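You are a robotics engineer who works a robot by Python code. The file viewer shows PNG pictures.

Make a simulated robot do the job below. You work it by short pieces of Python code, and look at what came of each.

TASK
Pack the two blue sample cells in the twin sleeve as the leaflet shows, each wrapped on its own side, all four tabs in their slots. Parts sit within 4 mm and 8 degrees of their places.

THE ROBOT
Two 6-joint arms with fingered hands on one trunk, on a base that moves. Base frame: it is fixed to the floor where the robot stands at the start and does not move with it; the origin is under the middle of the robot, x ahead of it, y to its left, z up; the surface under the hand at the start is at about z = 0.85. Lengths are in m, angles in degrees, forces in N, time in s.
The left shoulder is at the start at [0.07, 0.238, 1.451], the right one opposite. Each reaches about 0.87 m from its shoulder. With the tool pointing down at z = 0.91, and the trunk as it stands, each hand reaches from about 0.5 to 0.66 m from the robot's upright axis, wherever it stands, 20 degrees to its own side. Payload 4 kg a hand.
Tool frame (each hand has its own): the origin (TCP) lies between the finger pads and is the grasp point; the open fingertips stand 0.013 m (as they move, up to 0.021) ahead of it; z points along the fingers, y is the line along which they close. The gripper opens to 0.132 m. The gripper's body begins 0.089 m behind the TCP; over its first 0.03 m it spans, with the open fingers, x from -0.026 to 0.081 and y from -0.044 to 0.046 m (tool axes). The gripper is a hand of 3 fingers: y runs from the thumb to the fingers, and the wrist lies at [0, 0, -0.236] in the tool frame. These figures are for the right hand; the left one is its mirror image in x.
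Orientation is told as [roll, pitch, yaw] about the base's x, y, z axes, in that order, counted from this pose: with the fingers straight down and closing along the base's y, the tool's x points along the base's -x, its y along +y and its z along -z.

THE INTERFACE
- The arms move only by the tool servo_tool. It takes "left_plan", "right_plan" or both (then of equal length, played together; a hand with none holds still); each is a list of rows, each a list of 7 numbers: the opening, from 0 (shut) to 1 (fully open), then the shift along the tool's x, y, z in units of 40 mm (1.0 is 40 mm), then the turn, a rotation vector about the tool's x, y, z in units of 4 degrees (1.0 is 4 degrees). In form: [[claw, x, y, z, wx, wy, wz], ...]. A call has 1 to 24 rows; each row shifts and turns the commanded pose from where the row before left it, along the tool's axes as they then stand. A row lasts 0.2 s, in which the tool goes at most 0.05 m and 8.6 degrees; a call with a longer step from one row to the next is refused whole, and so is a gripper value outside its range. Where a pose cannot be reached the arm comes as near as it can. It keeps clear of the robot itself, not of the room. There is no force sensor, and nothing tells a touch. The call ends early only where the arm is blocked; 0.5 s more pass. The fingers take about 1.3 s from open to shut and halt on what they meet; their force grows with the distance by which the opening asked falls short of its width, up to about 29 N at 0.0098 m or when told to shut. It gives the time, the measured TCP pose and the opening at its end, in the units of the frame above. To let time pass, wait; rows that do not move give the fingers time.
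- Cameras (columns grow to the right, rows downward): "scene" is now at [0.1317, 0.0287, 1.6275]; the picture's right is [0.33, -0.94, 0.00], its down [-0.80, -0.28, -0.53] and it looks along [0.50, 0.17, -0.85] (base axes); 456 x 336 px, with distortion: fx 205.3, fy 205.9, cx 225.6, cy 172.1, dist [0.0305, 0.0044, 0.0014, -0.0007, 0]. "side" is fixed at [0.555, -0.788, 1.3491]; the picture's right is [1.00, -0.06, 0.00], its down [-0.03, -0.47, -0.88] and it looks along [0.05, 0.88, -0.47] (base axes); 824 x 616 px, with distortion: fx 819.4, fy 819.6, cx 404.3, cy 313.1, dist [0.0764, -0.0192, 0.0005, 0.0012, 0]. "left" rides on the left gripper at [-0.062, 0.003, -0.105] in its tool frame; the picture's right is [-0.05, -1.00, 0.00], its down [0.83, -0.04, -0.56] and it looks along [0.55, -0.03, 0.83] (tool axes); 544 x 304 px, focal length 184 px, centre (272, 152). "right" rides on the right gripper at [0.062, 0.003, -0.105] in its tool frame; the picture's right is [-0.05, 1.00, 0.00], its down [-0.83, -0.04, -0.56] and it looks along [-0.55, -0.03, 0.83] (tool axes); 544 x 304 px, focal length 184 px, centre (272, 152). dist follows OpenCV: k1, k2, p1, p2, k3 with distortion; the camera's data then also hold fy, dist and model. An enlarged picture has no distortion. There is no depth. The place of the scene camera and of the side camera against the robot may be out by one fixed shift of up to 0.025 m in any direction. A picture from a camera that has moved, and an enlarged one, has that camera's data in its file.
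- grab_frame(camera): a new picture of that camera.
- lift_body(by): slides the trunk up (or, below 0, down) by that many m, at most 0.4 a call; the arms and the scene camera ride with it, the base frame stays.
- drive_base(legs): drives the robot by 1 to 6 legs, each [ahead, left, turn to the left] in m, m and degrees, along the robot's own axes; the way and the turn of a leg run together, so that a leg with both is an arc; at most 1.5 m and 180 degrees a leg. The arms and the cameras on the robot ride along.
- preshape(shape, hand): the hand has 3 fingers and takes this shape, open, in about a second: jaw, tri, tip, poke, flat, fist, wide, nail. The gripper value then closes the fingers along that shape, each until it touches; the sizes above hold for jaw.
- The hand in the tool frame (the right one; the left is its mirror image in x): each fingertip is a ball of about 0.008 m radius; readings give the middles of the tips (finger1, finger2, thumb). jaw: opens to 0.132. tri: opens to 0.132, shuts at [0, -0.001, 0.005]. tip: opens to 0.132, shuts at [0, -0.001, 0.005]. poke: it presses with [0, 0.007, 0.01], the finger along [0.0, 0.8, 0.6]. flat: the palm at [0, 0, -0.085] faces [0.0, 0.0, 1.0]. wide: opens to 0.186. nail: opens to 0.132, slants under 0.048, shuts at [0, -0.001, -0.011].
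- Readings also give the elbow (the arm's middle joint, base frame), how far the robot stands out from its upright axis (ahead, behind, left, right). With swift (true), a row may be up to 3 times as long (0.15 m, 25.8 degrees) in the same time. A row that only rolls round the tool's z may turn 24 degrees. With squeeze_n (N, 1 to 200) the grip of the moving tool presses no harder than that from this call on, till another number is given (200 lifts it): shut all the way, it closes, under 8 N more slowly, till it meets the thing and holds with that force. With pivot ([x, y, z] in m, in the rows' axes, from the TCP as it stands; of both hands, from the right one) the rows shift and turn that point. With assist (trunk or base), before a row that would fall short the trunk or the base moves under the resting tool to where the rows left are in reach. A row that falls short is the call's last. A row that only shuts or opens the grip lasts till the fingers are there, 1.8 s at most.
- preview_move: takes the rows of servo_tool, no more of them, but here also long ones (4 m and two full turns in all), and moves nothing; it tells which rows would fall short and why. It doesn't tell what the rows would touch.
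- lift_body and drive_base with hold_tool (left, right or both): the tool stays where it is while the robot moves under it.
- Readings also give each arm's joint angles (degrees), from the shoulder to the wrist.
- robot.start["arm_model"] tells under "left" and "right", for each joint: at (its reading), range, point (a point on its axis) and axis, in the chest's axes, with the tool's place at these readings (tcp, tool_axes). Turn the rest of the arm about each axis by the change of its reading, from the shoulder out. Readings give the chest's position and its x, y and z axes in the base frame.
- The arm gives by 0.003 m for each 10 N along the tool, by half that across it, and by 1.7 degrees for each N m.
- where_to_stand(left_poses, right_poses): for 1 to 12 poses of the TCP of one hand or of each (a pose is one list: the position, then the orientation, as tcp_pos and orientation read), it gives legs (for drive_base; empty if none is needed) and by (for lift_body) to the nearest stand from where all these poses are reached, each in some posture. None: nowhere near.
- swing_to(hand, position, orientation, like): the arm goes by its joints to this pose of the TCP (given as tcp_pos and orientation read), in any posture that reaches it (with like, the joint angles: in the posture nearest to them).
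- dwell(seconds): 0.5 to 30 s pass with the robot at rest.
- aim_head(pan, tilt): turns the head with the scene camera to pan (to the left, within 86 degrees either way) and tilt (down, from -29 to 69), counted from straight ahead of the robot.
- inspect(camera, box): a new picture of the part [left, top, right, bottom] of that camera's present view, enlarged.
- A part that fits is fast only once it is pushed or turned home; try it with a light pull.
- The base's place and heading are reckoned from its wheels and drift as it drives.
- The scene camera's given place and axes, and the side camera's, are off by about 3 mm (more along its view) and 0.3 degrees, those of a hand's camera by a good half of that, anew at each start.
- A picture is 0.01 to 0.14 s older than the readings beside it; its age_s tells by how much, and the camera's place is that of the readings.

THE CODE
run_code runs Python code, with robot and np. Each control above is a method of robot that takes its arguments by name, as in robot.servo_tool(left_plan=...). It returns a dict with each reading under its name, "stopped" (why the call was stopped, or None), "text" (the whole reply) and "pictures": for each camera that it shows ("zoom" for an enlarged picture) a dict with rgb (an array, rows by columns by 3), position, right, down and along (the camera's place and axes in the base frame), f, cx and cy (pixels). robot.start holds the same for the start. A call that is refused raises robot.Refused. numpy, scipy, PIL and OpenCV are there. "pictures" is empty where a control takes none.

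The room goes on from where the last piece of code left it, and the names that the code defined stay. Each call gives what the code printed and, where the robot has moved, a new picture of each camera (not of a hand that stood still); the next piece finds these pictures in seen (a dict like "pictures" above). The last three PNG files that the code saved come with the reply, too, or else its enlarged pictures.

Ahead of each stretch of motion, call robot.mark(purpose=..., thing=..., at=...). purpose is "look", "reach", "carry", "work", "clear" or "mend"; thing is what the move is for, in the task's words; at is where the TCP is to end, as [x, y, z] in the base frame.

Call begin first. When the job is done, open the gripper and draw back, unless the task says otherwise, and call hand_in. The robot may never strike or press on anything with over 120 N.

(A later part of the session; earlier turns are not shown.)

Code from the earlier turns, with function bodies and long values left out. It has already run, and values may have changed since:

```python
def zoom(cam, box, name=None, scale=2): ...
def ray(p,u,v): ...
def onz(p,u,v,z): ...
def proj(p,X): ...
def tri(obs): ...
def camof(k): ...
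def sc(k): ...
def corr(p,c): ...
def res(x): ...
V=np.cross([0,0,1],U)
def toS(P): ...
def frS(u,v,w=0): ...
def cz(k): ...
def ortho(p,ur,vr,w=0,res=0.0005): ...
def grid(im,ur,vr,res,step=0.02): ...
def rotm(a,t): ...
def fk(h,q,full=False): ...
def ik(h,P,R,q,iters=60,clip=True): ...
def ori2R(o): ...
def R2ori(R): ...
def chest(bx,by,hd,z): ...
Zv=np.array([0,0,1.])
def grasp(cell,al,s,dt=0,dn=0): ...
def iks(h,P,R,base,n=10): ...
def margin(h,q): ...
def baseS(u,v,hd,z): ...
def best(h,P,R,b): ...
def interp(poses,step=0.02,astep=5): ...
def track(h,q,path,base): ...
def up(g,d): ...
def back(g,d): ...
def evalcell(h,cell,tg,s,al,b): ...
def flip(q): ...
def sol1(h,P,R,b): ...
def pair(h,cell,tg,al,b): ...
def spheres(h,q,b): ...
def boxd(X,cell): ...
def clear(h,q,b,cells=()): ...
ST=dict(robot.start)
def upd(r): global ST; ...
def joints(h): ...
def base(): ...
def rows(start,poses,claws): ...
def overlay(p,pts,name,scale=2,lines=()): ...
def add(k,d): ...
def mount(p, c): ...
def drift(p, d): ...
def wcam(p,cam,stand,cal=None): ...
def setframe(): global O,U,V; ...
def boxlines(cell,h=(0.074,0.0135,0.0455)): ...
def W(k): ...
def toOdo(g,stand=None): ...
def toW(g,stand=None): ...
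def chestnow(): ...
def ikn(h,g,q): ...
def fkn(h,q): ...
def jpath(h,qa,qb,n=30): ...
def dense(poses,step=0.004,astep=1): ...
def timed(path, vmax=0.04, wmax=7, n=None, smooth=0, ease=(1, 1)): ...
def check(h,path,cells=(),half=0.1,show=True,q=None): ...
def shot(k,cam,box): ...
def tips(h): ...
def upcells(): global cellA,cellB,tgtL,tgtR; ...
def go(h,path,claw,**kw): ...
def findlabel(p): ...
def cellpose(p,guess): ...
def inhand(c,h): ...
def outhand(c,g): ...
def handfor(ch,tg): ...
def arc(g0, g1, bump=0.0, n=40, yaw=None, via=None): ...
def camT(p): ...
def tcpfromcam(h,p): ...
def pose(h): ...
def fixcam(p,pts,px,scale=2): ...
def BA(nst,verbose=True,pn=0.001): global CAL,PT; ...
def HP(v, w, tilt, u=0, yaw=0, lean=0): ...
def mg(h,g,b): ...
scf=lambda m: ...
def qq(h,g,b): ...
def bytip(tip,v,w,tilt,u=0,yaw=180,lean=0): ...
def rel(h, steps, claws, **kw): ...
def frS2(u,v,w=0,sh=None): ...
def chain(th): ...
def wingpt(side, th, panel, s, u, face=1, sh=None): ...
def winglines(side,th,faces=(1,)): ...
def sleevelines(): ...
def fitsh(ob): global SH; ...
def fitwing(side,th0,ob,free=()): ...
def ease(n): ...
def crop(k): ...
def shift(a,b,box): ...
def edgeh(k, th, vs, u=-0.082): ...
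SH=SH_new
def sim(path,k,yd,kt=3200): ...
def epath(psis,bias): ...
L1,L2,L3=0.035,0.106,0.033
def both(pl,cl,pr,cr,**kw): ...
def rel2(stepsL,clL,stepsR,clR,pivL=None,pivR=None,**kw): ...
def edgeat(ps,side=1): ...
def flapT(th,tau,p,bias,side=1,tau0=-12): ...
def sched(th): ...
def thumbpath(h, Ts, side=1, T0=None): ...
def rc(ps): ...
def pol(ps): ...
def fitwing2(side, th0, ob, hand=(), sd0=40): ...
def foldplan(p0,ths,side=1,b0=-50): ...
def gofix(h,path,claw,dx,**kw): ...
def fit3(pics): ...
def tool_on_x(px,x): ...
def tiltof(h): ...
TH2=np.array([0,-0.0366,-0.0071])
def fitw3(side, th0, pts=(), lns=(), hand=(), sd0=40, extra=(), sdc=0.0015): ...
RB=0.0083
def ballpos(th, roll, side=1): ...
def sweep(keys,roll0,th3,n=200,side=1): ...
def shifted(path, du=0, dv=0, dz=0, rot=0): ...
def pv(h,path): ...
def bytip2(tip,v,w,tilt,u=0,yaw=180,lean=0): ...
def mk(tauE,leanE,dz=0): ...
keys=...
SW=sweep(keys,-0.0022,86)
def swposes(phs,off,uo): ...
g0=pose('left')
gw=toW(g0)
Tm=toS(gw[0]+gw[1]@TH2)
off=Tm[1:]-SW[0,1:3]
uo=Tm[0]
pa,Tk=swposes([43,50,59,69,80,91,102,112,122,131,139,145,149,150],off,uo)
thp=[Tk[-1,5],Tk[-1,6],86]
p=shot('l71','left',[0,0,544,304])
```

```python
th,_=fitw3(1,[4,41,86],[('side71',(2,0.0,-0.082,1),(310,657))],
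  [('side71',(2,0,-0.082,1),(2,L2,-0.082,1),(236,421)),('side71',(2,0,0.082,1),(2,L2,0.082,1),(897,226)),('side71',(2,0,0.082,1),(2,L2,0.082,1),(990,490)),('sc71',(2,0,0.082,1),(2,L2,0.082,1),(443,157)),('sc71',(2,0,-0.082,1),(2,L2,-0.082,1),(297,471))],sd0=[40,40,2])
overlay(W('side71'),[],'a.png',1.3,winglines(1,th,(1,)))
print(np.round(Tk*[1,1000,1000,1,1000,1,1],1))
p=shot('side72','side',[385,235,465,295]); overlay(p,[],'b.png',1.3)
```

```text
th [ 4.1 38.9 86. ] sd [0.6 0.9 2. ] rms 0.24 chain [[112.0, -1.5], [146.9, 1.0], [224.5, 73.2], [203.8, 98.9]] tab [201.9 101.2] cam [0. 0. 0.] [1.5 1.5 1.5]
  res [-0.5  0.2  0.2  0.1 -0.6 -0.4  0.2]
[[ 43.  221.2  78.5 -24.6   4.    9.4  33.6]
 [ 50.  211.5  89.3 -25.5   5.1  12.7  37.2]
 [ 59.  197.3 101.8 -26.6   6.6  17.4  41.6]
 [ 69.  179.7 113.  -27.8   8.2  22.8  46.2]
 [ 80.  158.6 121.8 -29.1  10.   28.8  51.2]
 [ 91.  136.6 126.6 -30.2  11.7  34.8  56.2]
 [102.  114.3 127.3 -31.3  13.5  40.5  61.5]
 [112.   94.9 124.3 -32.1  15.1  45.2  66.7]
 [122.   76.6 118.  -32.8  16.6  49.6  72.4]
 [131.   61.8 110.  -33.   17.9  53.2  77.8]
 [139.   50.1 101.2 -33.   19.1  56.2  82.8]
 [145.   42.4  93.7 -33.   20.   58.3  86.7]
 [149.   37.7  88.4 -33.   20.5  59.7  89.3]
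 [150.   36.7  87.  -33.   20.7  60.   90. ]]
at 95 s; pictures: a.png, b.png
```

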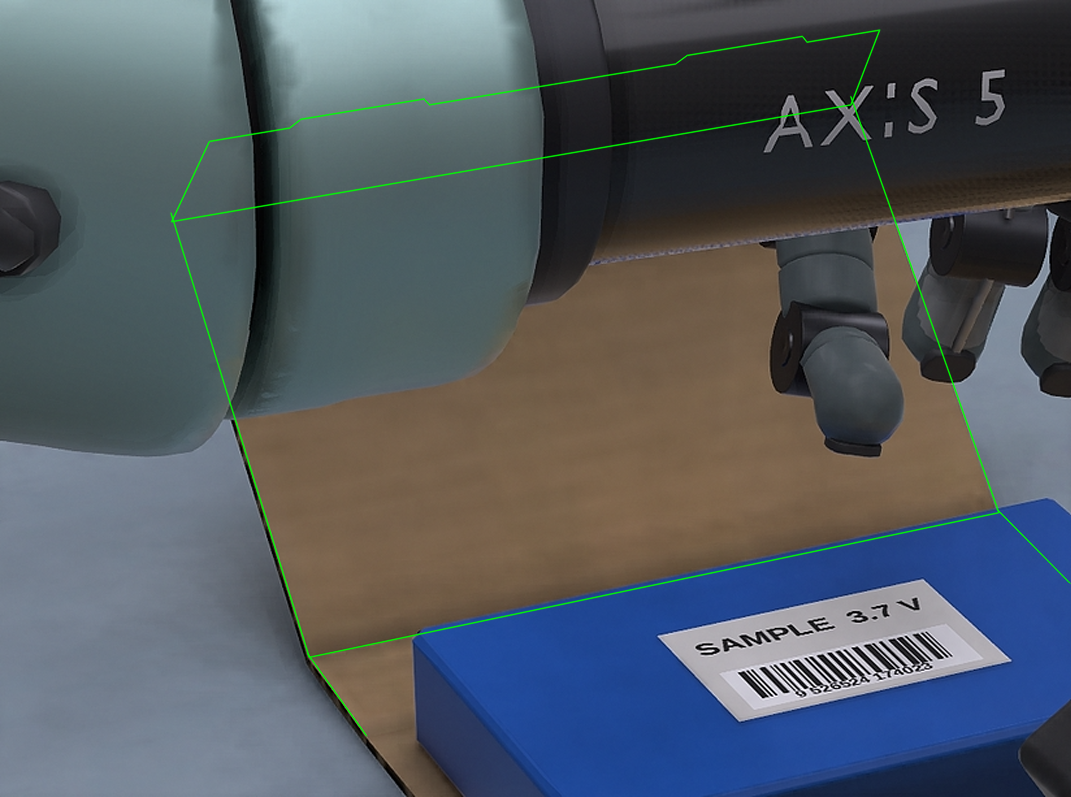

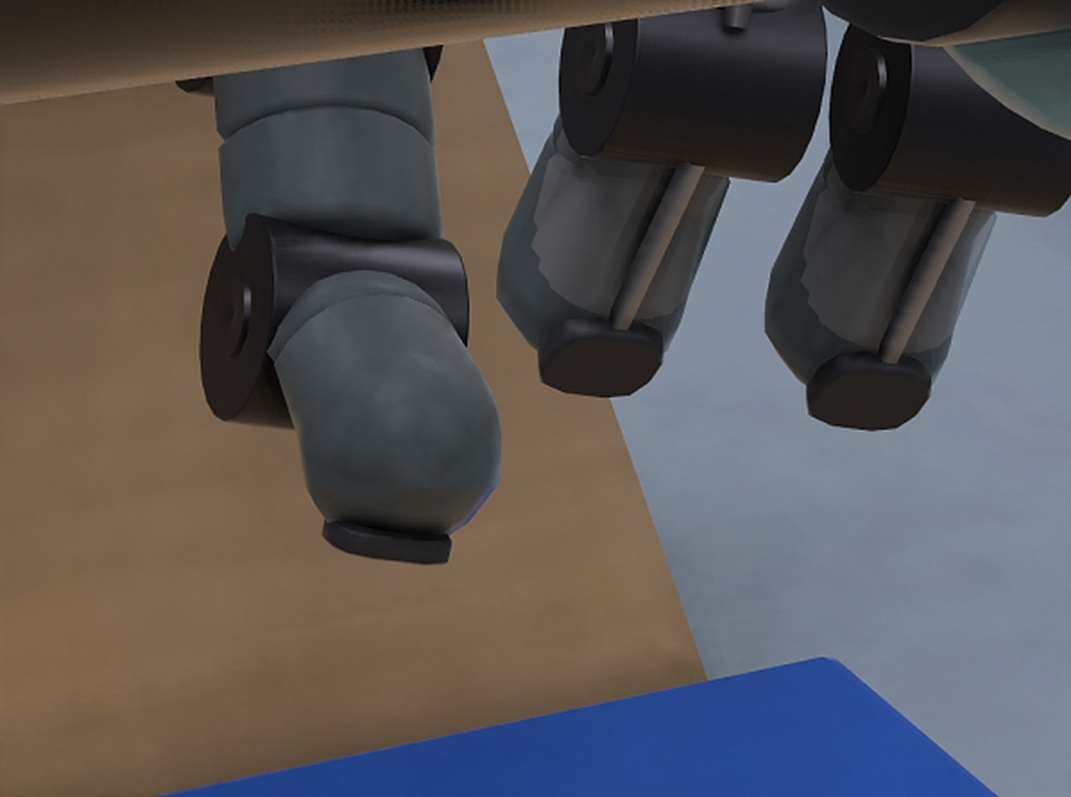

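```python
def arcl(th3): return (RB+0.0015)*np.radians(th3)
th0=th.copy()
def plan2(th0,tauE,leanE,t2E=94,depth=0.016,side=1,tau0=-20):
    keys=[(th0[0],th0[1],tau0,0),(18,51,np.interp(.28,[0,1],[tau0,tauE]),0.3),(32,66,np.interp(.6,[0,1],[tau0,tauE]),0.5),(42,81,np.interp(.9,[0,1],[tau0,tauE]),0.5),(50,t2E-1,tauE,0.5),(62,t2E,tauE,0.5),(180-t2E,t2E,tauE,0.5)]
    return sweep(keys,arcl(th0[2])+depth,th0[2],side=side)
def swp(SW,phs,leanE,off=(0,0),uo=0,side=1):
    Tk=np.array([[np.interp(x,SW[:,0],SW[:,i]) for i in range(7)] for x in phs])
    return [bytip2(TH2,side*(v+off[0]),w+off[1],side*tau,uo,180 if side>0 else 0,np.interp(x,[55,135],[0,leanE])) for x,v,w,tau,*_r in Tk],Tk
for tauE,leanE in[(-25,-15),(-25,-18),(-28,-14),(-28,-17),(-30,-15),(-33,-12)]:
    SW=plan2(th0,tauE,leanE); P_,Tk=swp(SW,[150,135,110,80,43,80,110,122,135,150,165,180],leanE); e=P_[-1]
    print(tauE,leanE,pv('left',P_),[pv('left',P_[-3:-1]+[(e[0]+dv*V+dw*Zv,e[1])]) for dv,dw in[(-0.008,0.005),(0.008,-0.008),(-0.005,-0.008)]])
print(np.round(Tk[4:]*[1,1000,1000,1,1000,1,1],1))
```

```text
-25 -15 ('11, 12', "the arm would meet the robot's body", '0.018') [('2, 3', "the arm would meet the robot's body", '0.017'), ('2', "the arm would meet the robot's body", '0.017'), ('2, 3', "the arm would meet the robot's body", '0.017')]
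-25 -18 ok ['ok', 'ok', 'ok']
-28 -14 ('12', "the arm would meet the robot's body", '0.021') [('3', "the arm would meet the robot's body", '0.023'), 'ok', ('3', "the arm would meet the robot's body", '0.021')]
-28 -17 ok ['ok', 'ok', 'ok']
-30 -15 ok ['ok', 'ok', 'ok']
-33 -12 ok ['ok', 'ok', 'ok']
[[ 43.  208.1  55.2 -20.   30.7   4.1  38.9]
 [ 80.  156.7  93.  -25.2  36.8  23.5  56.5]
 [110.  110.8  96.5 -29.8  41.8  36.9  73.1]
 [122.   94.4  91.6 -31.6  43.8  41.6  80.4]
 [135.   78.1  82.5 -32.7  45.9  46.3  89.6]
 [150.   62.8  72.2 -33.   48.1  55.9  93.7]
 [165.   47.1  59.2 -33.   50.3  70.7  94. ]
 [180.   35.2  42.9 -33.   52.4  86.   94. ]]
at 95 s; pictures: scene, side
```

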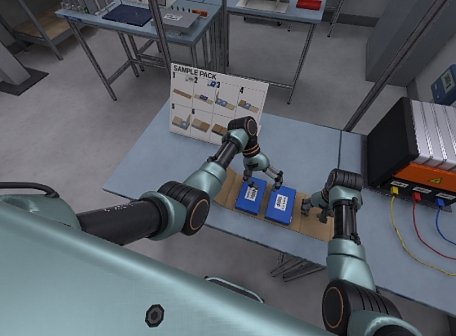

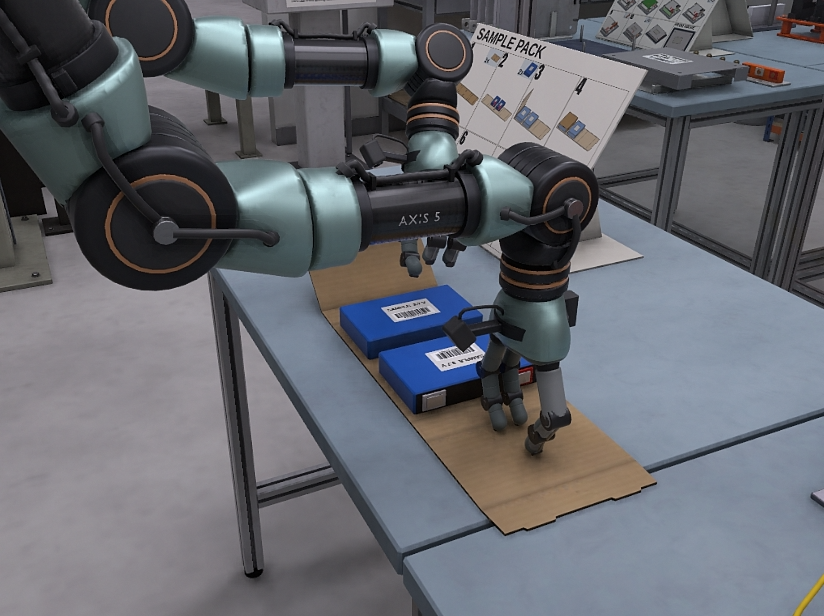

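```python
wp=[(34,86,-33,-17),(66,112,-31,-14),(120,130,-28,-9),(170,134,-25,-5),(206,127,-22,-2),(231,106,-20,0),(239,80,-20,0),(229,63,-20,0),(210.2,53.0,-20,0)]
D=dense([pose('left')]+[bytip2(TH2,v/1000,w/1000,t,0,180,l) for v,w,t,l in wp[1:]])
pa=timed(D,vmax=0.036,wmax=6,smooth=0.35)
print(len(pa),pv('left',pa))
for P,R in pa:
    gw=toW((P,R)); print(np.round(toS(gw[0]+gw[1]@TH2)*1000),np.round(toS(gw[0]+gw[1]@[0,0.036,-0.006])*1000))
```

```text
10 ok
[-1. 44. 94.] [ -1. -17. 132.]
[ -0.  66. 110.] [ -0.   3. 147.]
[  0.  98. 123.] [ -0.  34. 157.]
[  0. 132. 131.] [ -0.  67. 163.]
[  0. 167. 133.] [ -0. 101. 163.]
[  0. 201. 127.] [ -0. 133. 154.]
[  0. 227. 108.] [ -0. 159. 132.]
[ -0. 236.  78.] [ -0. 167. 101.]
[  0. 221.  59.] [  0. 152.  83.]
[  0. 210.  53.] [ -0. 142.  77.]
at 95 s; pictures: scene, side
```

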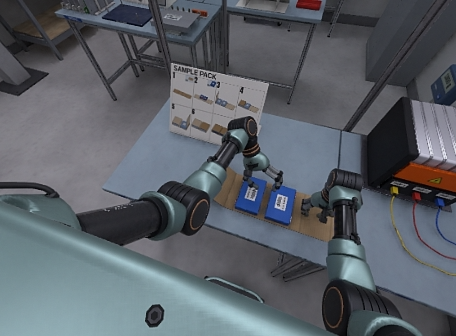

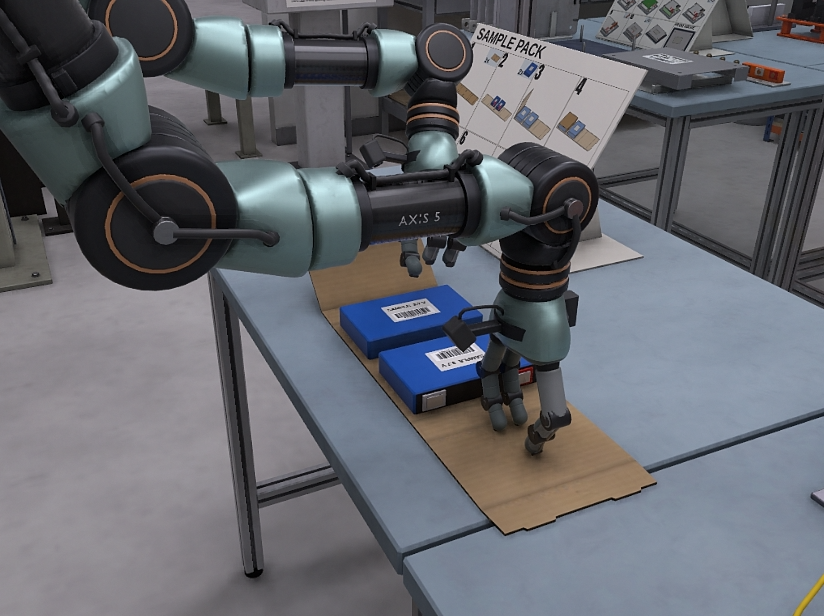

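```python
wp=[(42,93,-33,-16.5),(66,111,-31,-14),(100,124,-29,-11),(137,132,-27,-8),(173,133,-25,-5),(204,127,-22.5,-2),(227,110,-20.5,0),(238,89,-20,0),(236,71,-20,0),(226,60,-20,0),(215,54.5,-20,0),(210.2,53.0,-20,0)]
pa=[bytip2(TH2,v/1000,w/1000,t,0,180,l) for v,w,t,l in wp]
robot.mark(purpose='mend',thing='left wing of the twin sleeve',at=[float(x) for x in pa[-1][0]])
r=go('left',pa,0.42); print(ST['left_fingertips'])
p=shot('l73','left',[60,0,460,304]); overlay(p,[],'b.png',2,winglines(1,th0,(-1,)))
p=shot('sc73','scene',[180,150,260,220]); overlay(p,[],'c.png',2,winglines(1,th0,(-1,)))
```

```text
left t 97.9 S [ -0.2 174.2  59.3] err [-0.2  0.8  0.5] [ 0.  -0.1  0. ] w 0.0552 q [ 15.   2.  78.  22. -93. -89.]
  tips [[-12.1, 142.3, 77.3], [12.4, 142.3, 77.5], [0.3, 210.2, 53.3]]
[[-0.0119, 0.0361, -0.006], [0.0126, 0.0362, -0.0062], [0.0005, -0.0359, -0.0066]]
at 98 s; pictures: scene, left, side, b.png, c.png
```

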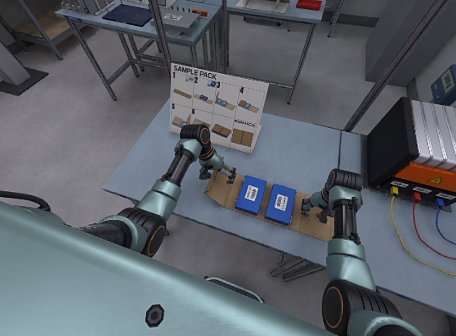

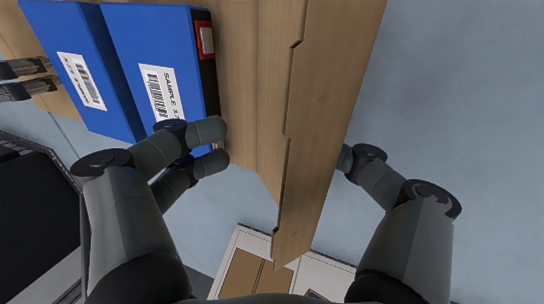

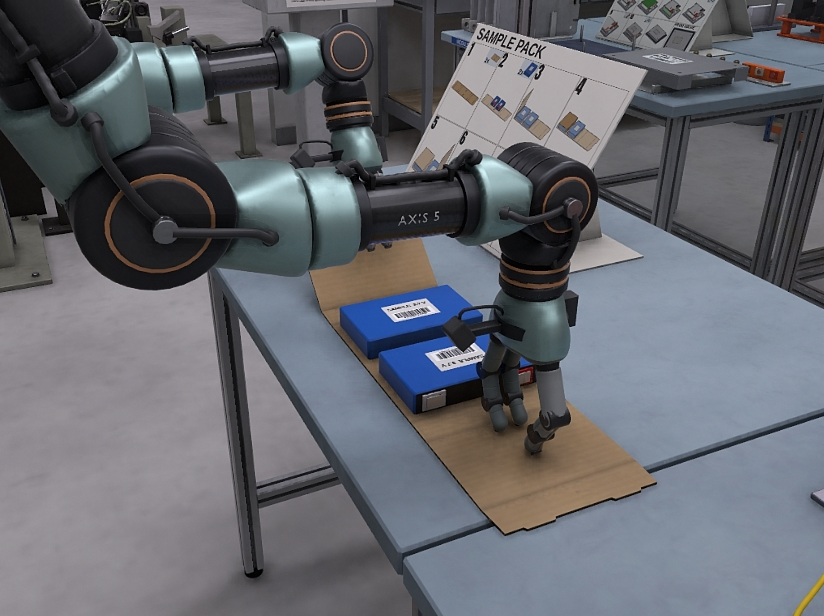

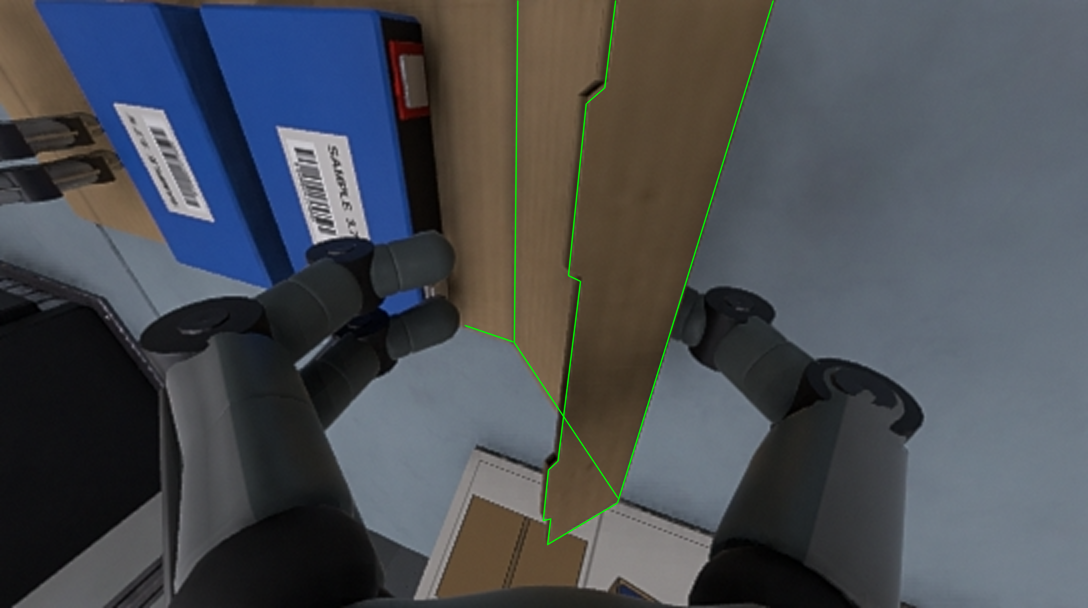

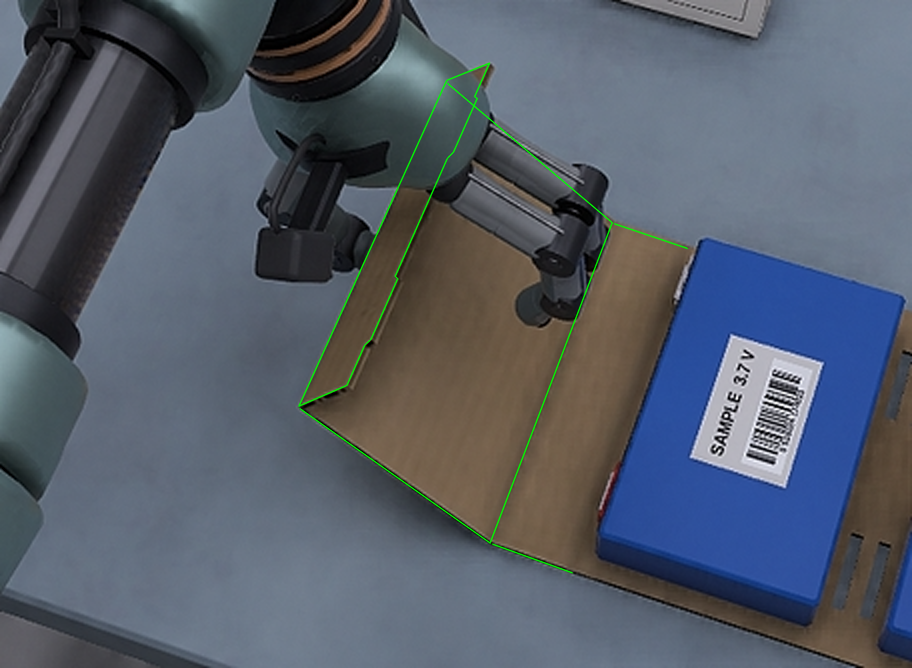

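```python
SW=plan2(th0,-29,-16)
pa,Tk=swp(SW,[43.5,48,56,66,77,88,99,110,120,129,137,144,149,152],-16)
print(pv('left',pa))
robot.mark(purpose='work',thing='left wing of the twin sleeve',at=[float(x) for x in pa[-1][0]])
r=go('left',pa,0.42); print(ST['left_fingertips'], np.round(Tk[-1]*[1,1000,1000,1,1000,1,1],1))
thp=[Tk[-1,5],Tk[-1,6],86]
p=shot('side74','side',[300,220,520,385]); overlay(p,[],'a.png',1.3,winglines(1,thp,(-1,)))
p=shot('l74','left',[60,0,460,304]); overlay(p,[],'b.png',2,winglines(1,thp,(-1,)))
p=shot('sc74','scene',[218,160,298,228]); overlay(p,[],'c.png',2,winglines(1,thp,(-1,)))
```

```text
ok
left t 101.0 S [-1.7 25.1 82.2] err [ 0.3  0.6 -0.4] [ 0.1  0.4 -0.3] w 0.055 q [ 30. -11.  54.  20. -98. -87.]
  tips [[-11.4, -2.1, 107.6], [12.1, -5.5, 101.7], [0.7, 59.5, 70.3]]
[[-0.0119, 0.0361, -0.006], [0.0126, 0.0362, -0.0062], [0.0005, -0.0359, -0.0066]] [152.   59.8  70.8 -29.   47.8  57.9  93.9]
at 101 s; pictures: scene, left, side, a.png, b.png, c.png
```

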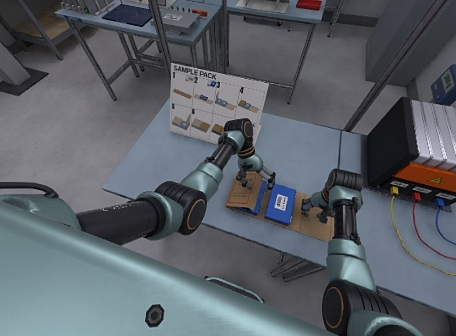

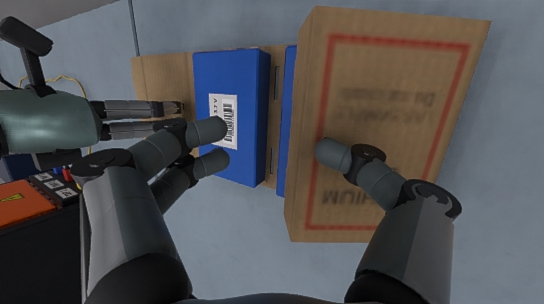

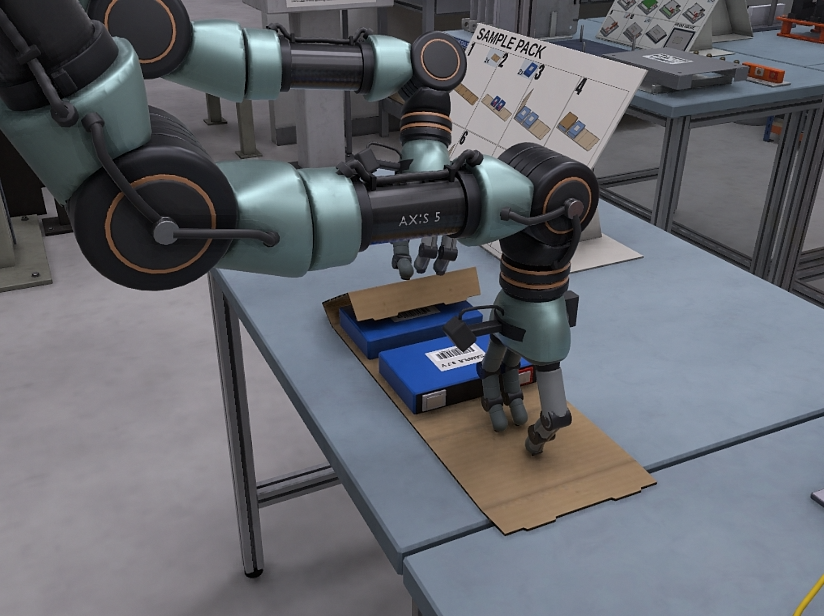

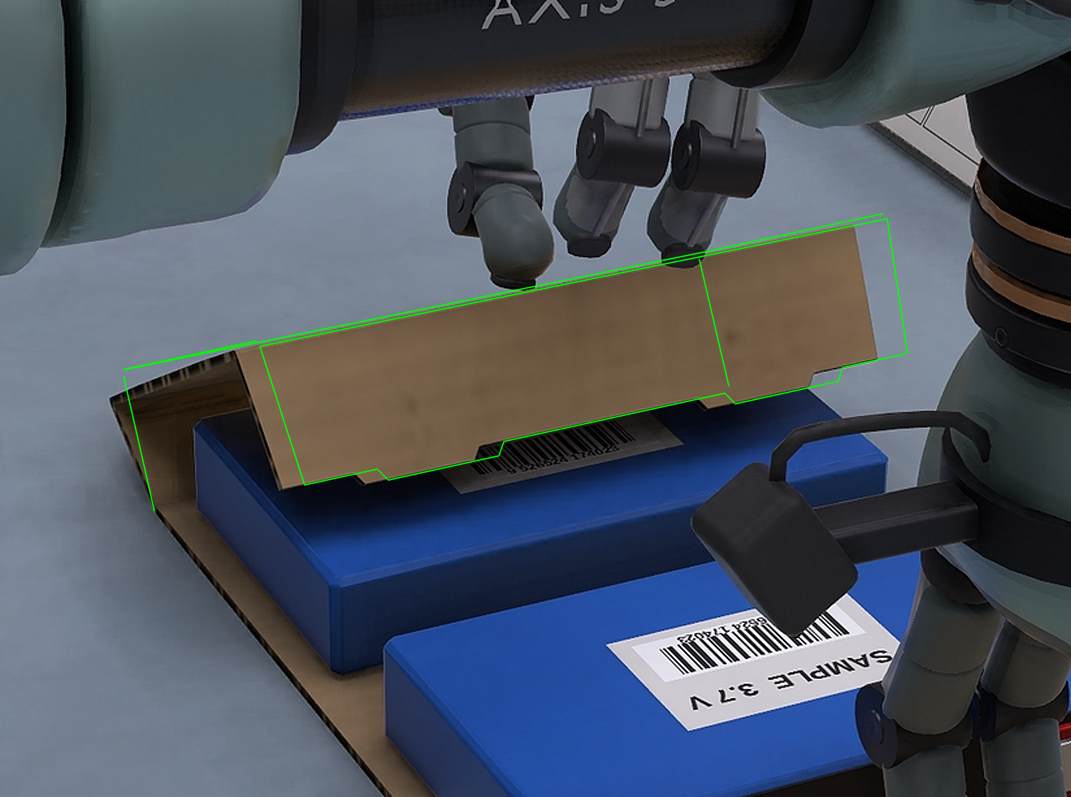

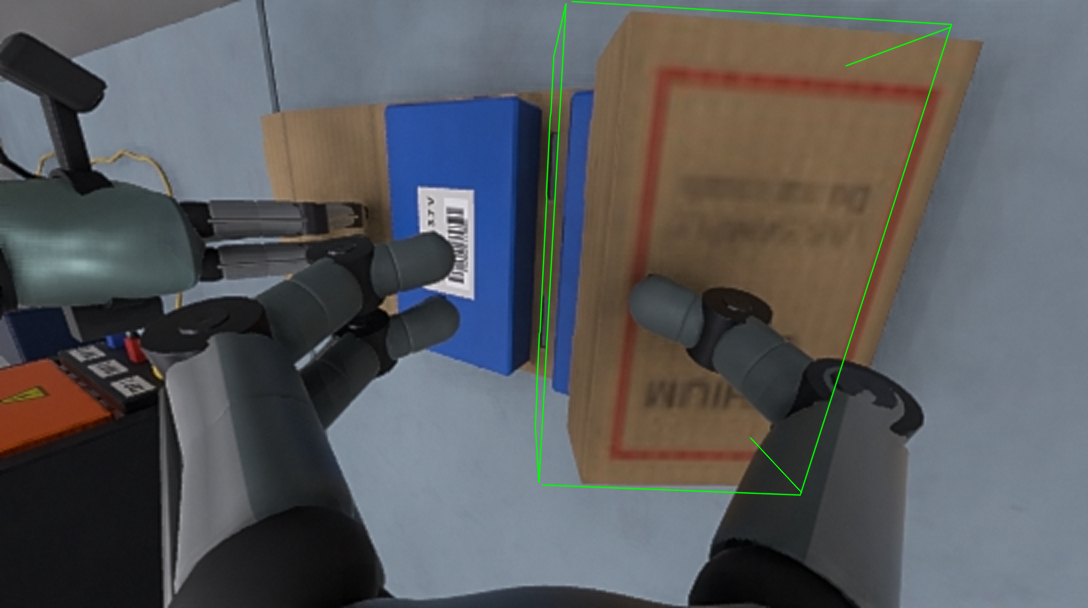

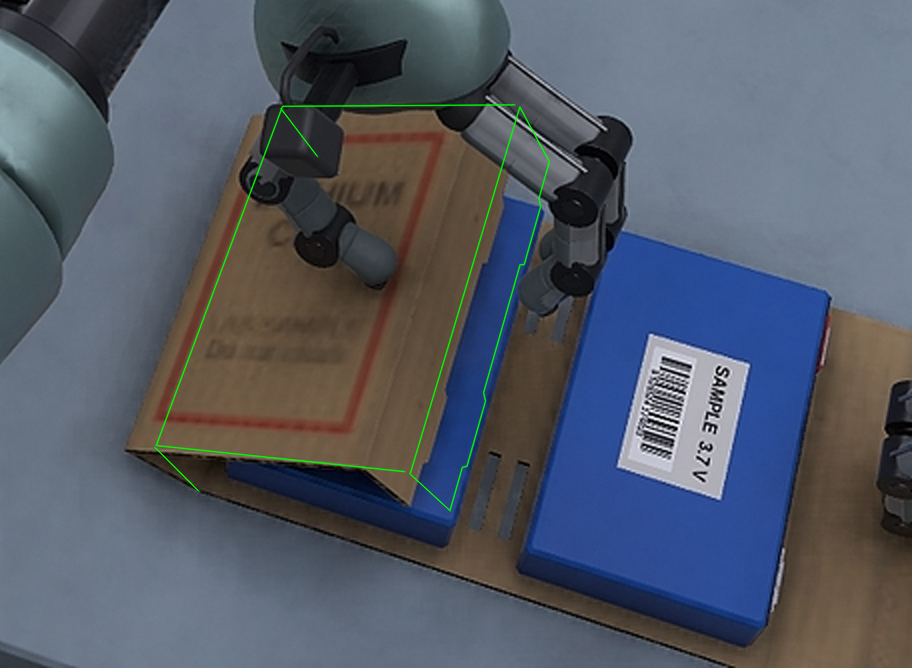

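```python
th,cs=fitw3(1,[38,108,86],[('side74',(3,0,-0.082,-1),(236,350)),('side74',(3,L3,-0.079,-1),(281,489)),('side74',(3,0,0.082,-1),(855,227)),('side74',(3,L3,0.079,-1),(877,358)),('side74',(2,0,-0.082,-1),(110,398)),
  ('l74',(2,0,-0.082,-1),(982,42)),('l74',(2,L2,-0.082,-1),(632,12)),('l74',(2,L2,0.082,-1),(583,484)),('l74',(3,L3,-0.079,-1),(598,66)),('l74',(3,L3,0.079,-1),(568,430))],hand=('l74',))
g=toW(pose('left')); T=toS(g[0]+g[1]@TH2+cs)*1000
p_,a_=chain(th); C2=(p_[1]+[SH[1],0])*1000; t_=np.array([np.cos(a_[1]),np.sin(a_[1])]); n_=np.array([t_[1],-t_[0]])
print('thumb',T,'s',(T[1:]-C2)@t_,'n',(T[1:]-C2)@n_)
overlay(W('side74'),[],'a.png',1.3,winglines(1,th,(-1,))); overlay(W('sc74'),[],'c.png',2,winglines(1,th,(-1,)))
p=shot('side75','side',[310,275,380,335]); overlay(p,[],'b.png',1.3)
```

```text
th [ 27.8 120.9  87.8] sd [0.7 0.6 0.8] rms 0.72 chain [[112.0, -1.5], [142.9, 14.8], [52.3, 69.8], [34.1, 42.3]] tab [32.5 39.8] cam [-1.2  0.8  0.8] [0.2 0.3 0.5]
  res [ 0.2  1.5  0.2 -0.6 -0.1 -0.4 -0.6  0.2 -0.3 -1.1 -0.5  0.2  0.2  0.3  0.7  1.7 -0.2 -1.5  0.1 -1.1]
thumb [-0.7864 61.2117 71.2378] s 89.41843238347609 n 11.718810959698734
at 101 s; pictures: a.png, c.png, b.png
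```

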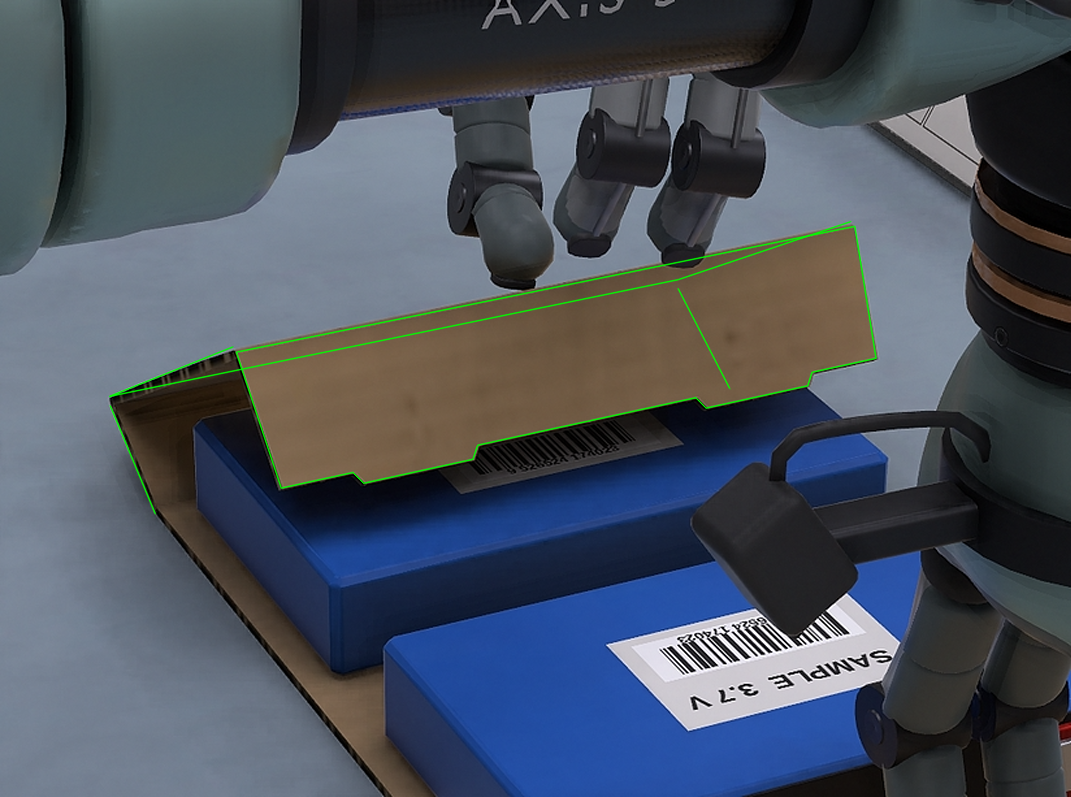

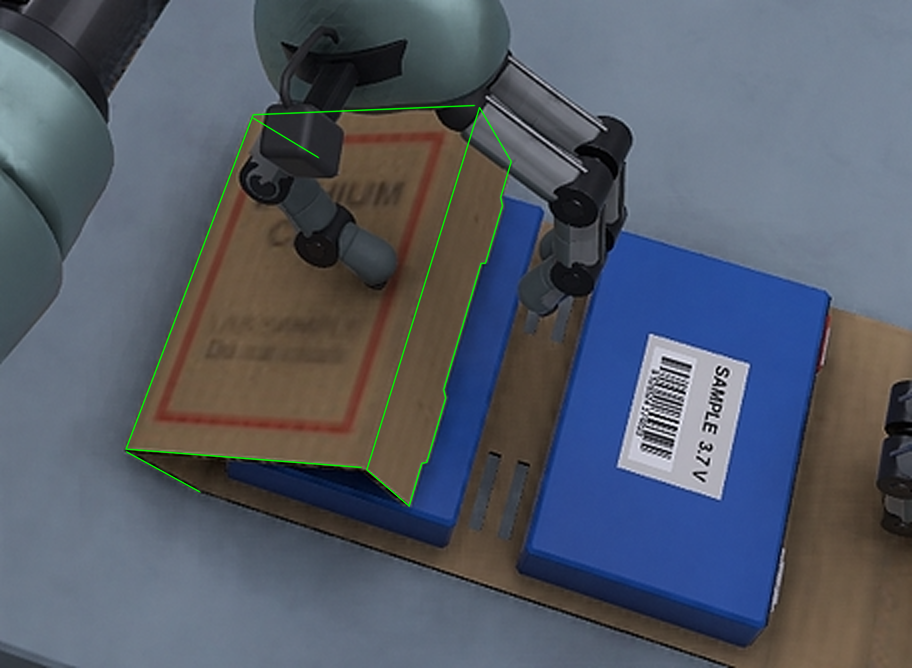

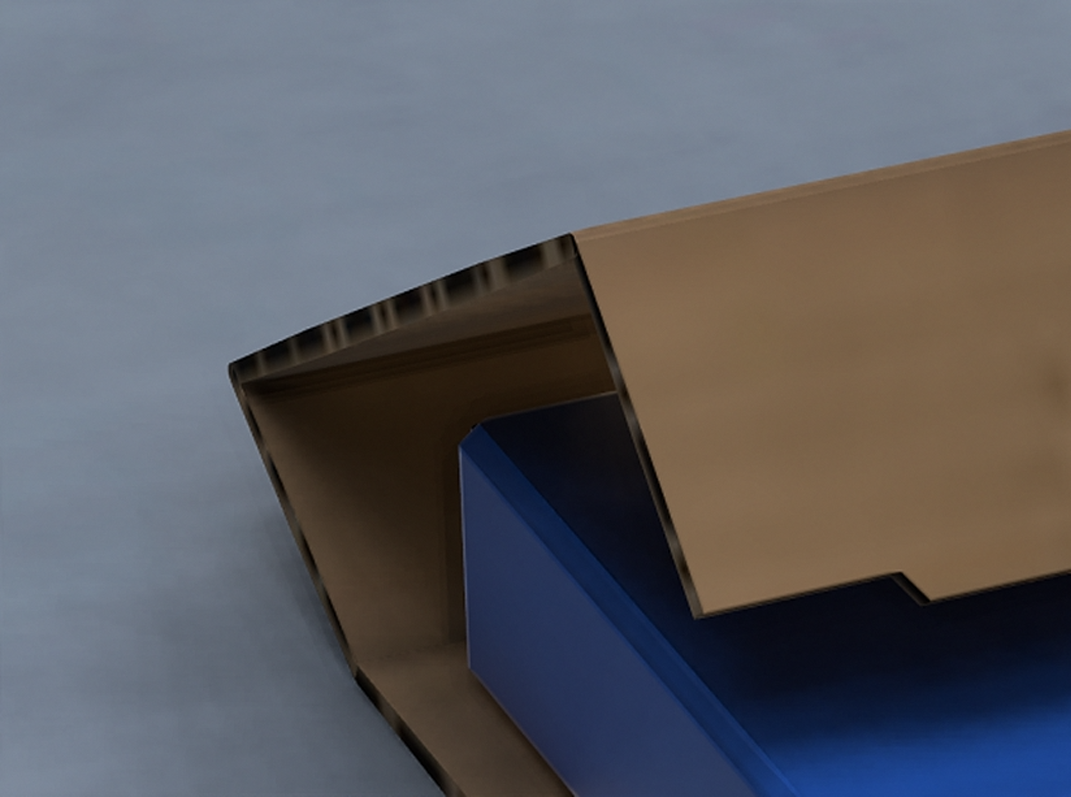

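```python
FI2=np.array([0,0.0361,-0.0061])
def onpanel(t1,t2,s,n,side=1):
    p,a=chain([t1,t2,0]); t=np.array([np.cos(a[1]),np.sin(a[1])])
    return p[1]+[side*SH[1],0]+s*t+n*np.array([t[1],-t[0]])
R1=[(26,117,-30,-15),(22,111,-32,-12),(17,103,-34,-9),(12,94,-36.5,-6),(7,85,-39,-3),(2,78,-41,-1),(0,73,-42,0)]
paR=[bytip2(TH2,*onpanel(a,b,0.089,0.0112),t,0,180,l) for a,b,t,l in R1]
print([np.round(onpanel(a,b,0.089,0.0112)*1000) for a,b,t,l in R1])
rest=[bytip2(FI2,v/1000,w/1000,t,0,180,l) for v,w,t,l in[(156,110,-45,0),(156,75,-45,0),(110,62,-43,0),(86,54,-41,0),(60,50,-25,-8)]]
for tE,lE in[(-10,-14),(-10,-16),(-10,-18),(-13,-12),(-13,-14),(-13,-16)]:
    e=bytip2(TH2,0.1105,0.043+0.0727*np.sin(np.radians(tE)),tE,0,180,lE)
    print(tE,lE,pv('left',paR+rest+[e]),pv('left',rest+[(e[0]-0.005*V-0.006*Zv,e[1])]))
check('left',paR[-1:]+rest,half=0.045);
```

```text
[array([68., 76.]), array([81., 84.]), array([99., 91.]), array([121.,  94.]), array([143.,  92.]), array([162.,  85.]), array([172.,  80.])]
-10 -14 ok ok
-10 -16 ok ok
-10 -18 ok ok
-13 -12 ok ok
-13 -14 ok ok
-13 -16 ok ok
[  0 140 100] [ 16   8  74  50 -92 -91] 23  {'table': 0.147, 'leaf': 0.216, 'fing': 0.059}
[  0 177  80] [ 18  13  65  57 -89 -98] 26  {'table': 0.123, 'leaf': 0.204, 'fing': 0.038}
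[  0 177  45] [  20   12   56   56  -85 -104] 30  {'table': 0.088, 'leaf': 0.187, 'fing': 0.003}
[  0 132  33] [  19    6   57   49  -82 -102] 29  {'table': 0.079, 'leaf': 0.183, 'fing': -0.008}
[  0 109  26] [  19    3   57   45  -81 -100] 26  {'table': 0.074, 'leaf': 0.182, 'fing': -0.014}
[-1 90 29] [ 24  -5  57  20 -89 -91] 18  {'table': 0.095, 'leaf': 0.177, 'fing': -0.001}
at 101 s; pictures: scene, side
```

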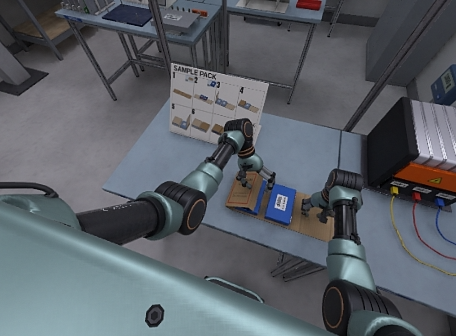

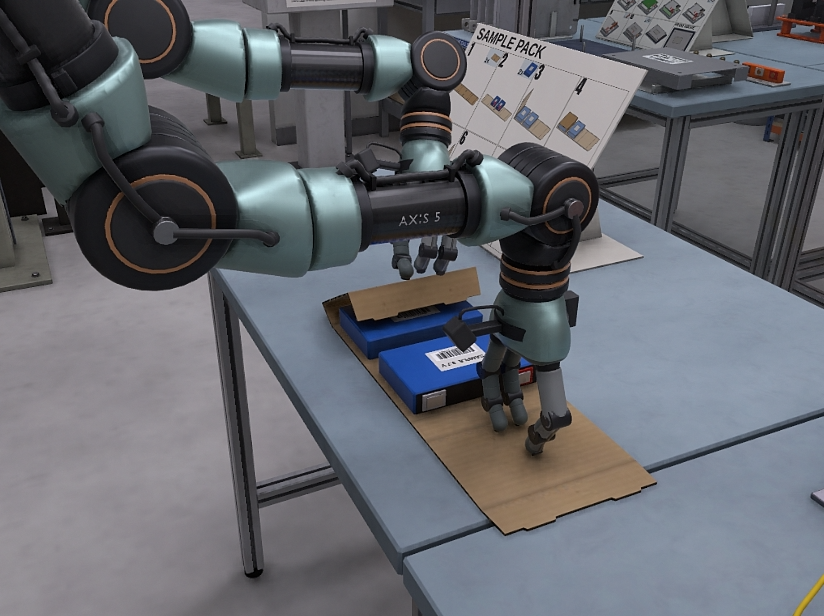

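```python
robot.mark(purpose='mend',thing='left wing of the twin sleeve',at=[float(x) for x in paR[-1][0]])
r=go('left',paR,0.42)
thp=[8,82,87]
p=shot('side76','side',[280,200,500,365]); overlay(p,[],'a.png',1.3,winglines(1,thp,(1,)))
p=shot('l76','left',[60,0,460,304]); overlay(p,[],'b.png',2,winglines(1,thp,(-1,)))
p=shot('sc76','scene',[195,150,275,220]); overlay(p,[],'c.png',2,winglines(1,thp,(-1,)))
```

```text
left t 102.9 S [  0.4 141.  100.1] err [0.4 0.6 0.5] [-0.1 -0.1  0.1] w 0.055 q [ 15.   8.  76.  50. -92. -90.]
  tips [[-11.5, 118.2, 128.7], [13.0, 118.3, 128.9], [0.5, 173.1, 80.7]]
at 103 s; pictures: scene, left, side, a.png, b.png, c.png
```

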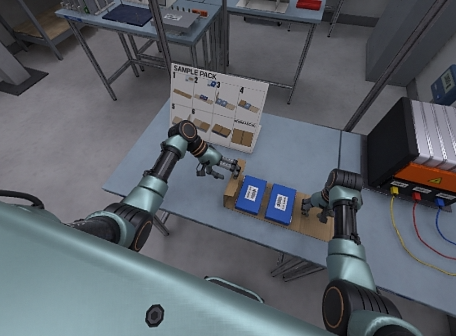

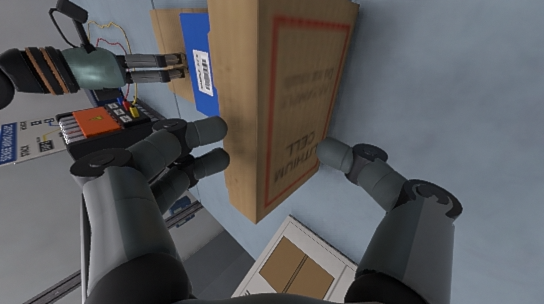

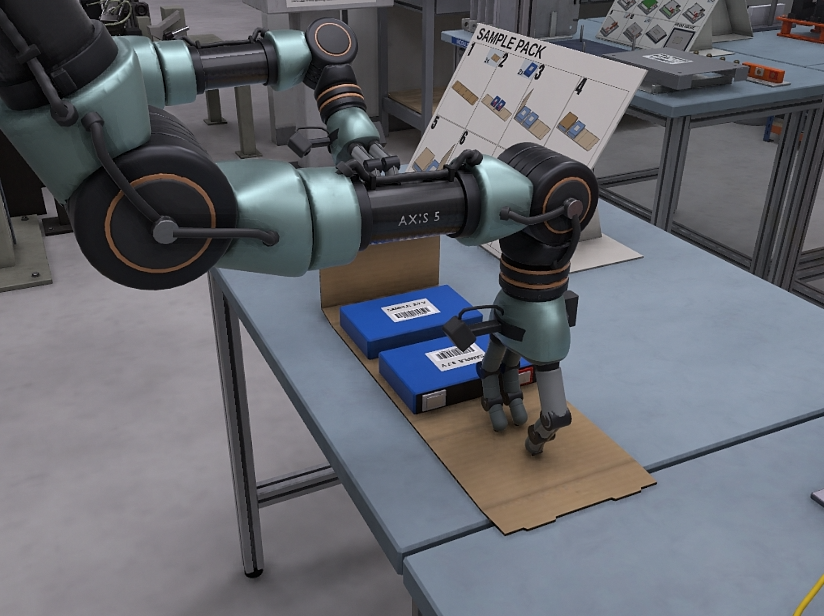

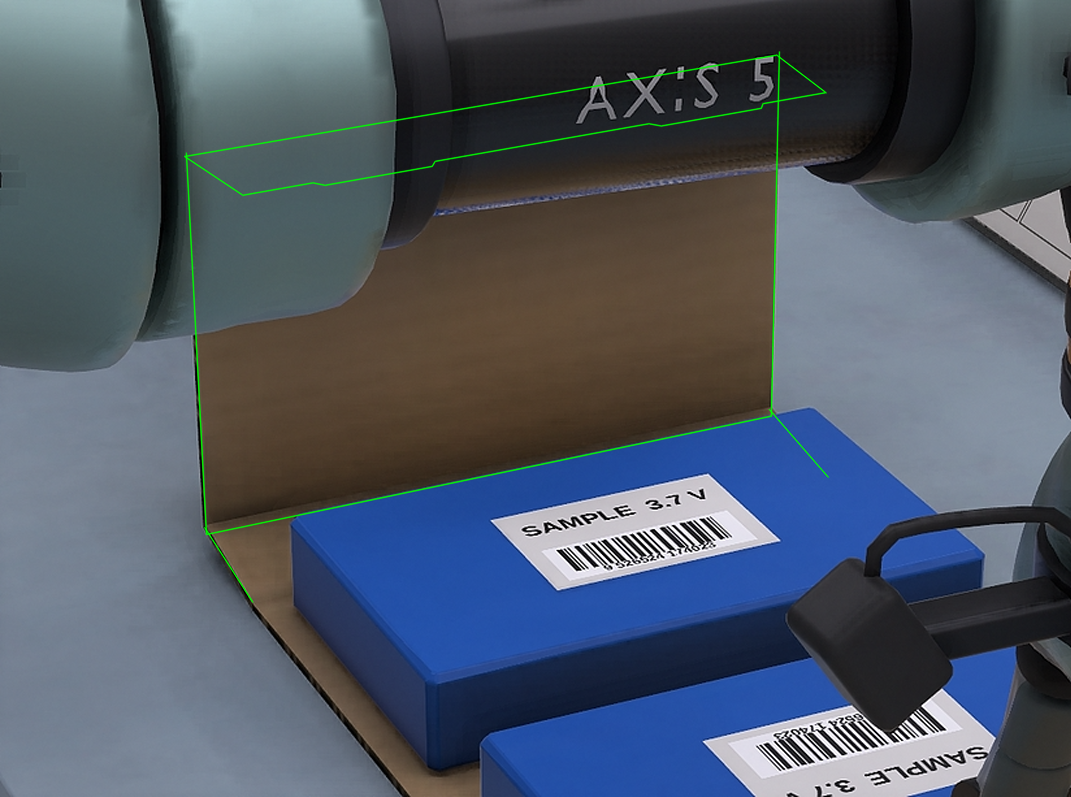

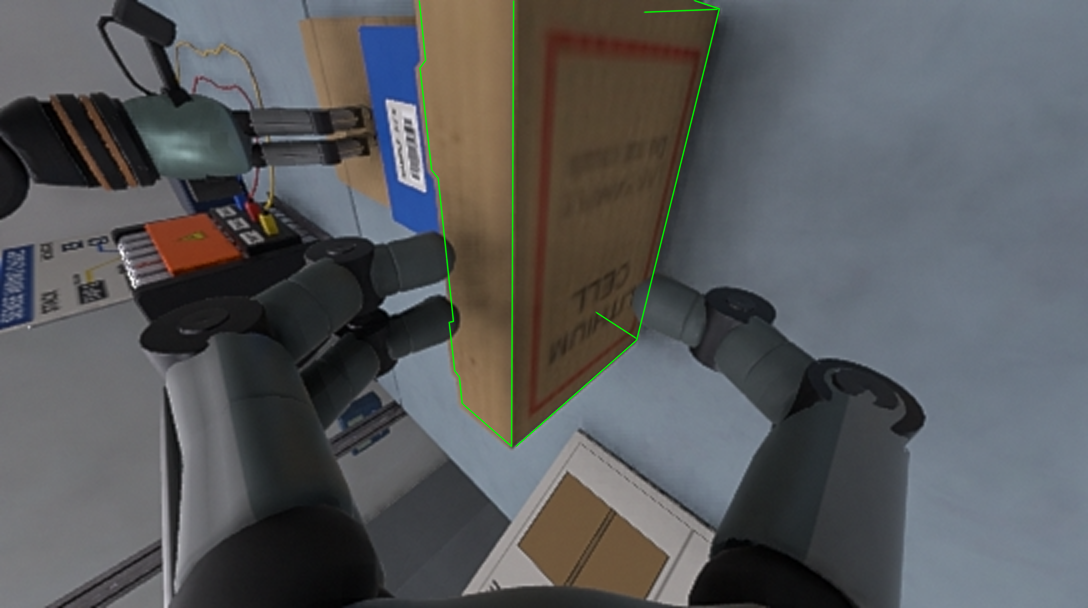

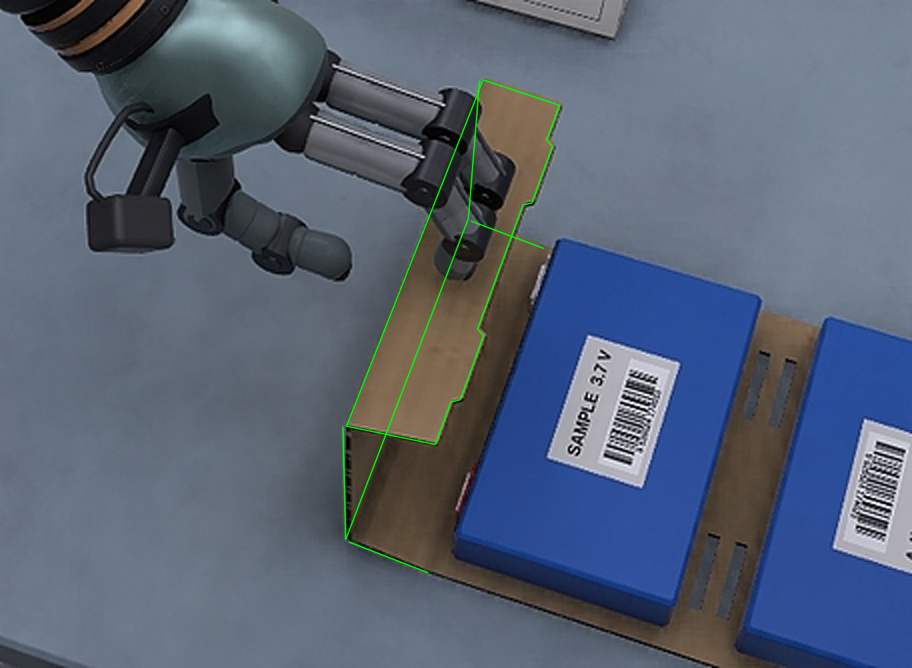

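```python
fp=[(128,129,-43),(143,125,-44),(153,110,-45),(154,88,-45),(149,69,-45)]
for a,b,s,t in[(10,88,0.0575,-45),(14,99,0.059,-45),(19,108,0.0605,-45),(22.5,114.5,0.062,-45.5),(24,117,0.0627,-46)]:
    f=onpanel(a,b,s,0.0108)*1000; fp.append((f[0],f[1],t))
paL=[bytip2(FI2,v/1000,w/1000,t,0,180,0) for v,w,t in fp]
for P,R in paL:
    gw=toW((P,R)); print(np.round(toS(gw[0]+gw[1]@FI2)*1000,1),np.round(toS(gw[0]+gw[1]@TH2)*1000,1))
print(pv('left',paL))
gR=pose('right'); n=len(paL)
paR_=[(gR[0]-Zv*0.004*x,gR[1]) for x in np.clip((np.arange(n)-4)/4,0,1)]
robot.mark(purpose='work',thing='left wing of the twin sleeve',at=[float(x) for x in paL[-1][0]])
r=both(paL,0.42,paR_,0.2)
thp=[24,117,87]
p=shot('side77','side',[290,230,490,380]); overlay(p,[],'a.png',1.3,winglines(1,thp,(-1,)))
p=shot('l77','left',[160,0,460,304]); overlay(p,[],'b.png',2,winglines(1,thp,(-1,)))
p=shot('sc77','scene',[205,160,285,228]); overlay(p,[],'c.png',2,winglines(1,thp,(-1,)))
```

```text
[  0. 128. 129.] [  0.  181.9  80.2]
[  0. 143. 125.] [  0.  196.   75.2]
[  0. 153. 110.] [  0.  205.1  59.3]
[ -0. 154.  88.] [ -0.  206.1  37.3]
[  0. 149.  69.] [  0.  201.1  18.3]
[  0.  137.8  63. ] [  0.  189.9  12.3]
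[  0.  121.5  65.5] [  0.  173.6  14.8]
[  0.  106.   64.7] [  0.  158.1  14. ]
[-0.  95.  62.1] [ -0.  146.7  10.9]
[-0.  90.7 60.6] [ -0.  141.9   9. ]
ok
left t 105.4 S [  0.3 111.1  30.9] err [ 0.3 -0.3  0.5] w 0.0551 q [  19.    4.   56.   51.  -82. -102.] [[-0.0125, 0.035, -0.0057], [0.0126, 0.0362, -0.0062], [0.0001, -0.0368, -0.0072]]
  tips [[-12.2, 90.8, 60.0], [12.9, 90.4, 61.3], [0.4, 141.8, 9.4]]
right t 105.4 S [   1.1 -193.4   14.7] err [0.1 0.6 5. ] w 0.025 q [ 17.  -5.  70.  -5. -86. -88.] [[0.0119, 0.021, 0.006], [-0.0122, 0.0207, 0.0051], [0.0005, -0.0218, 0.0052]]
  tips [[-10.8, -172.5, 8.7], [13.3, -172.8, 9.6], [0.6, -215.3, 9.6]]
at 105 s; pictures: scene, left, side, a.png, b.png, c.png
```

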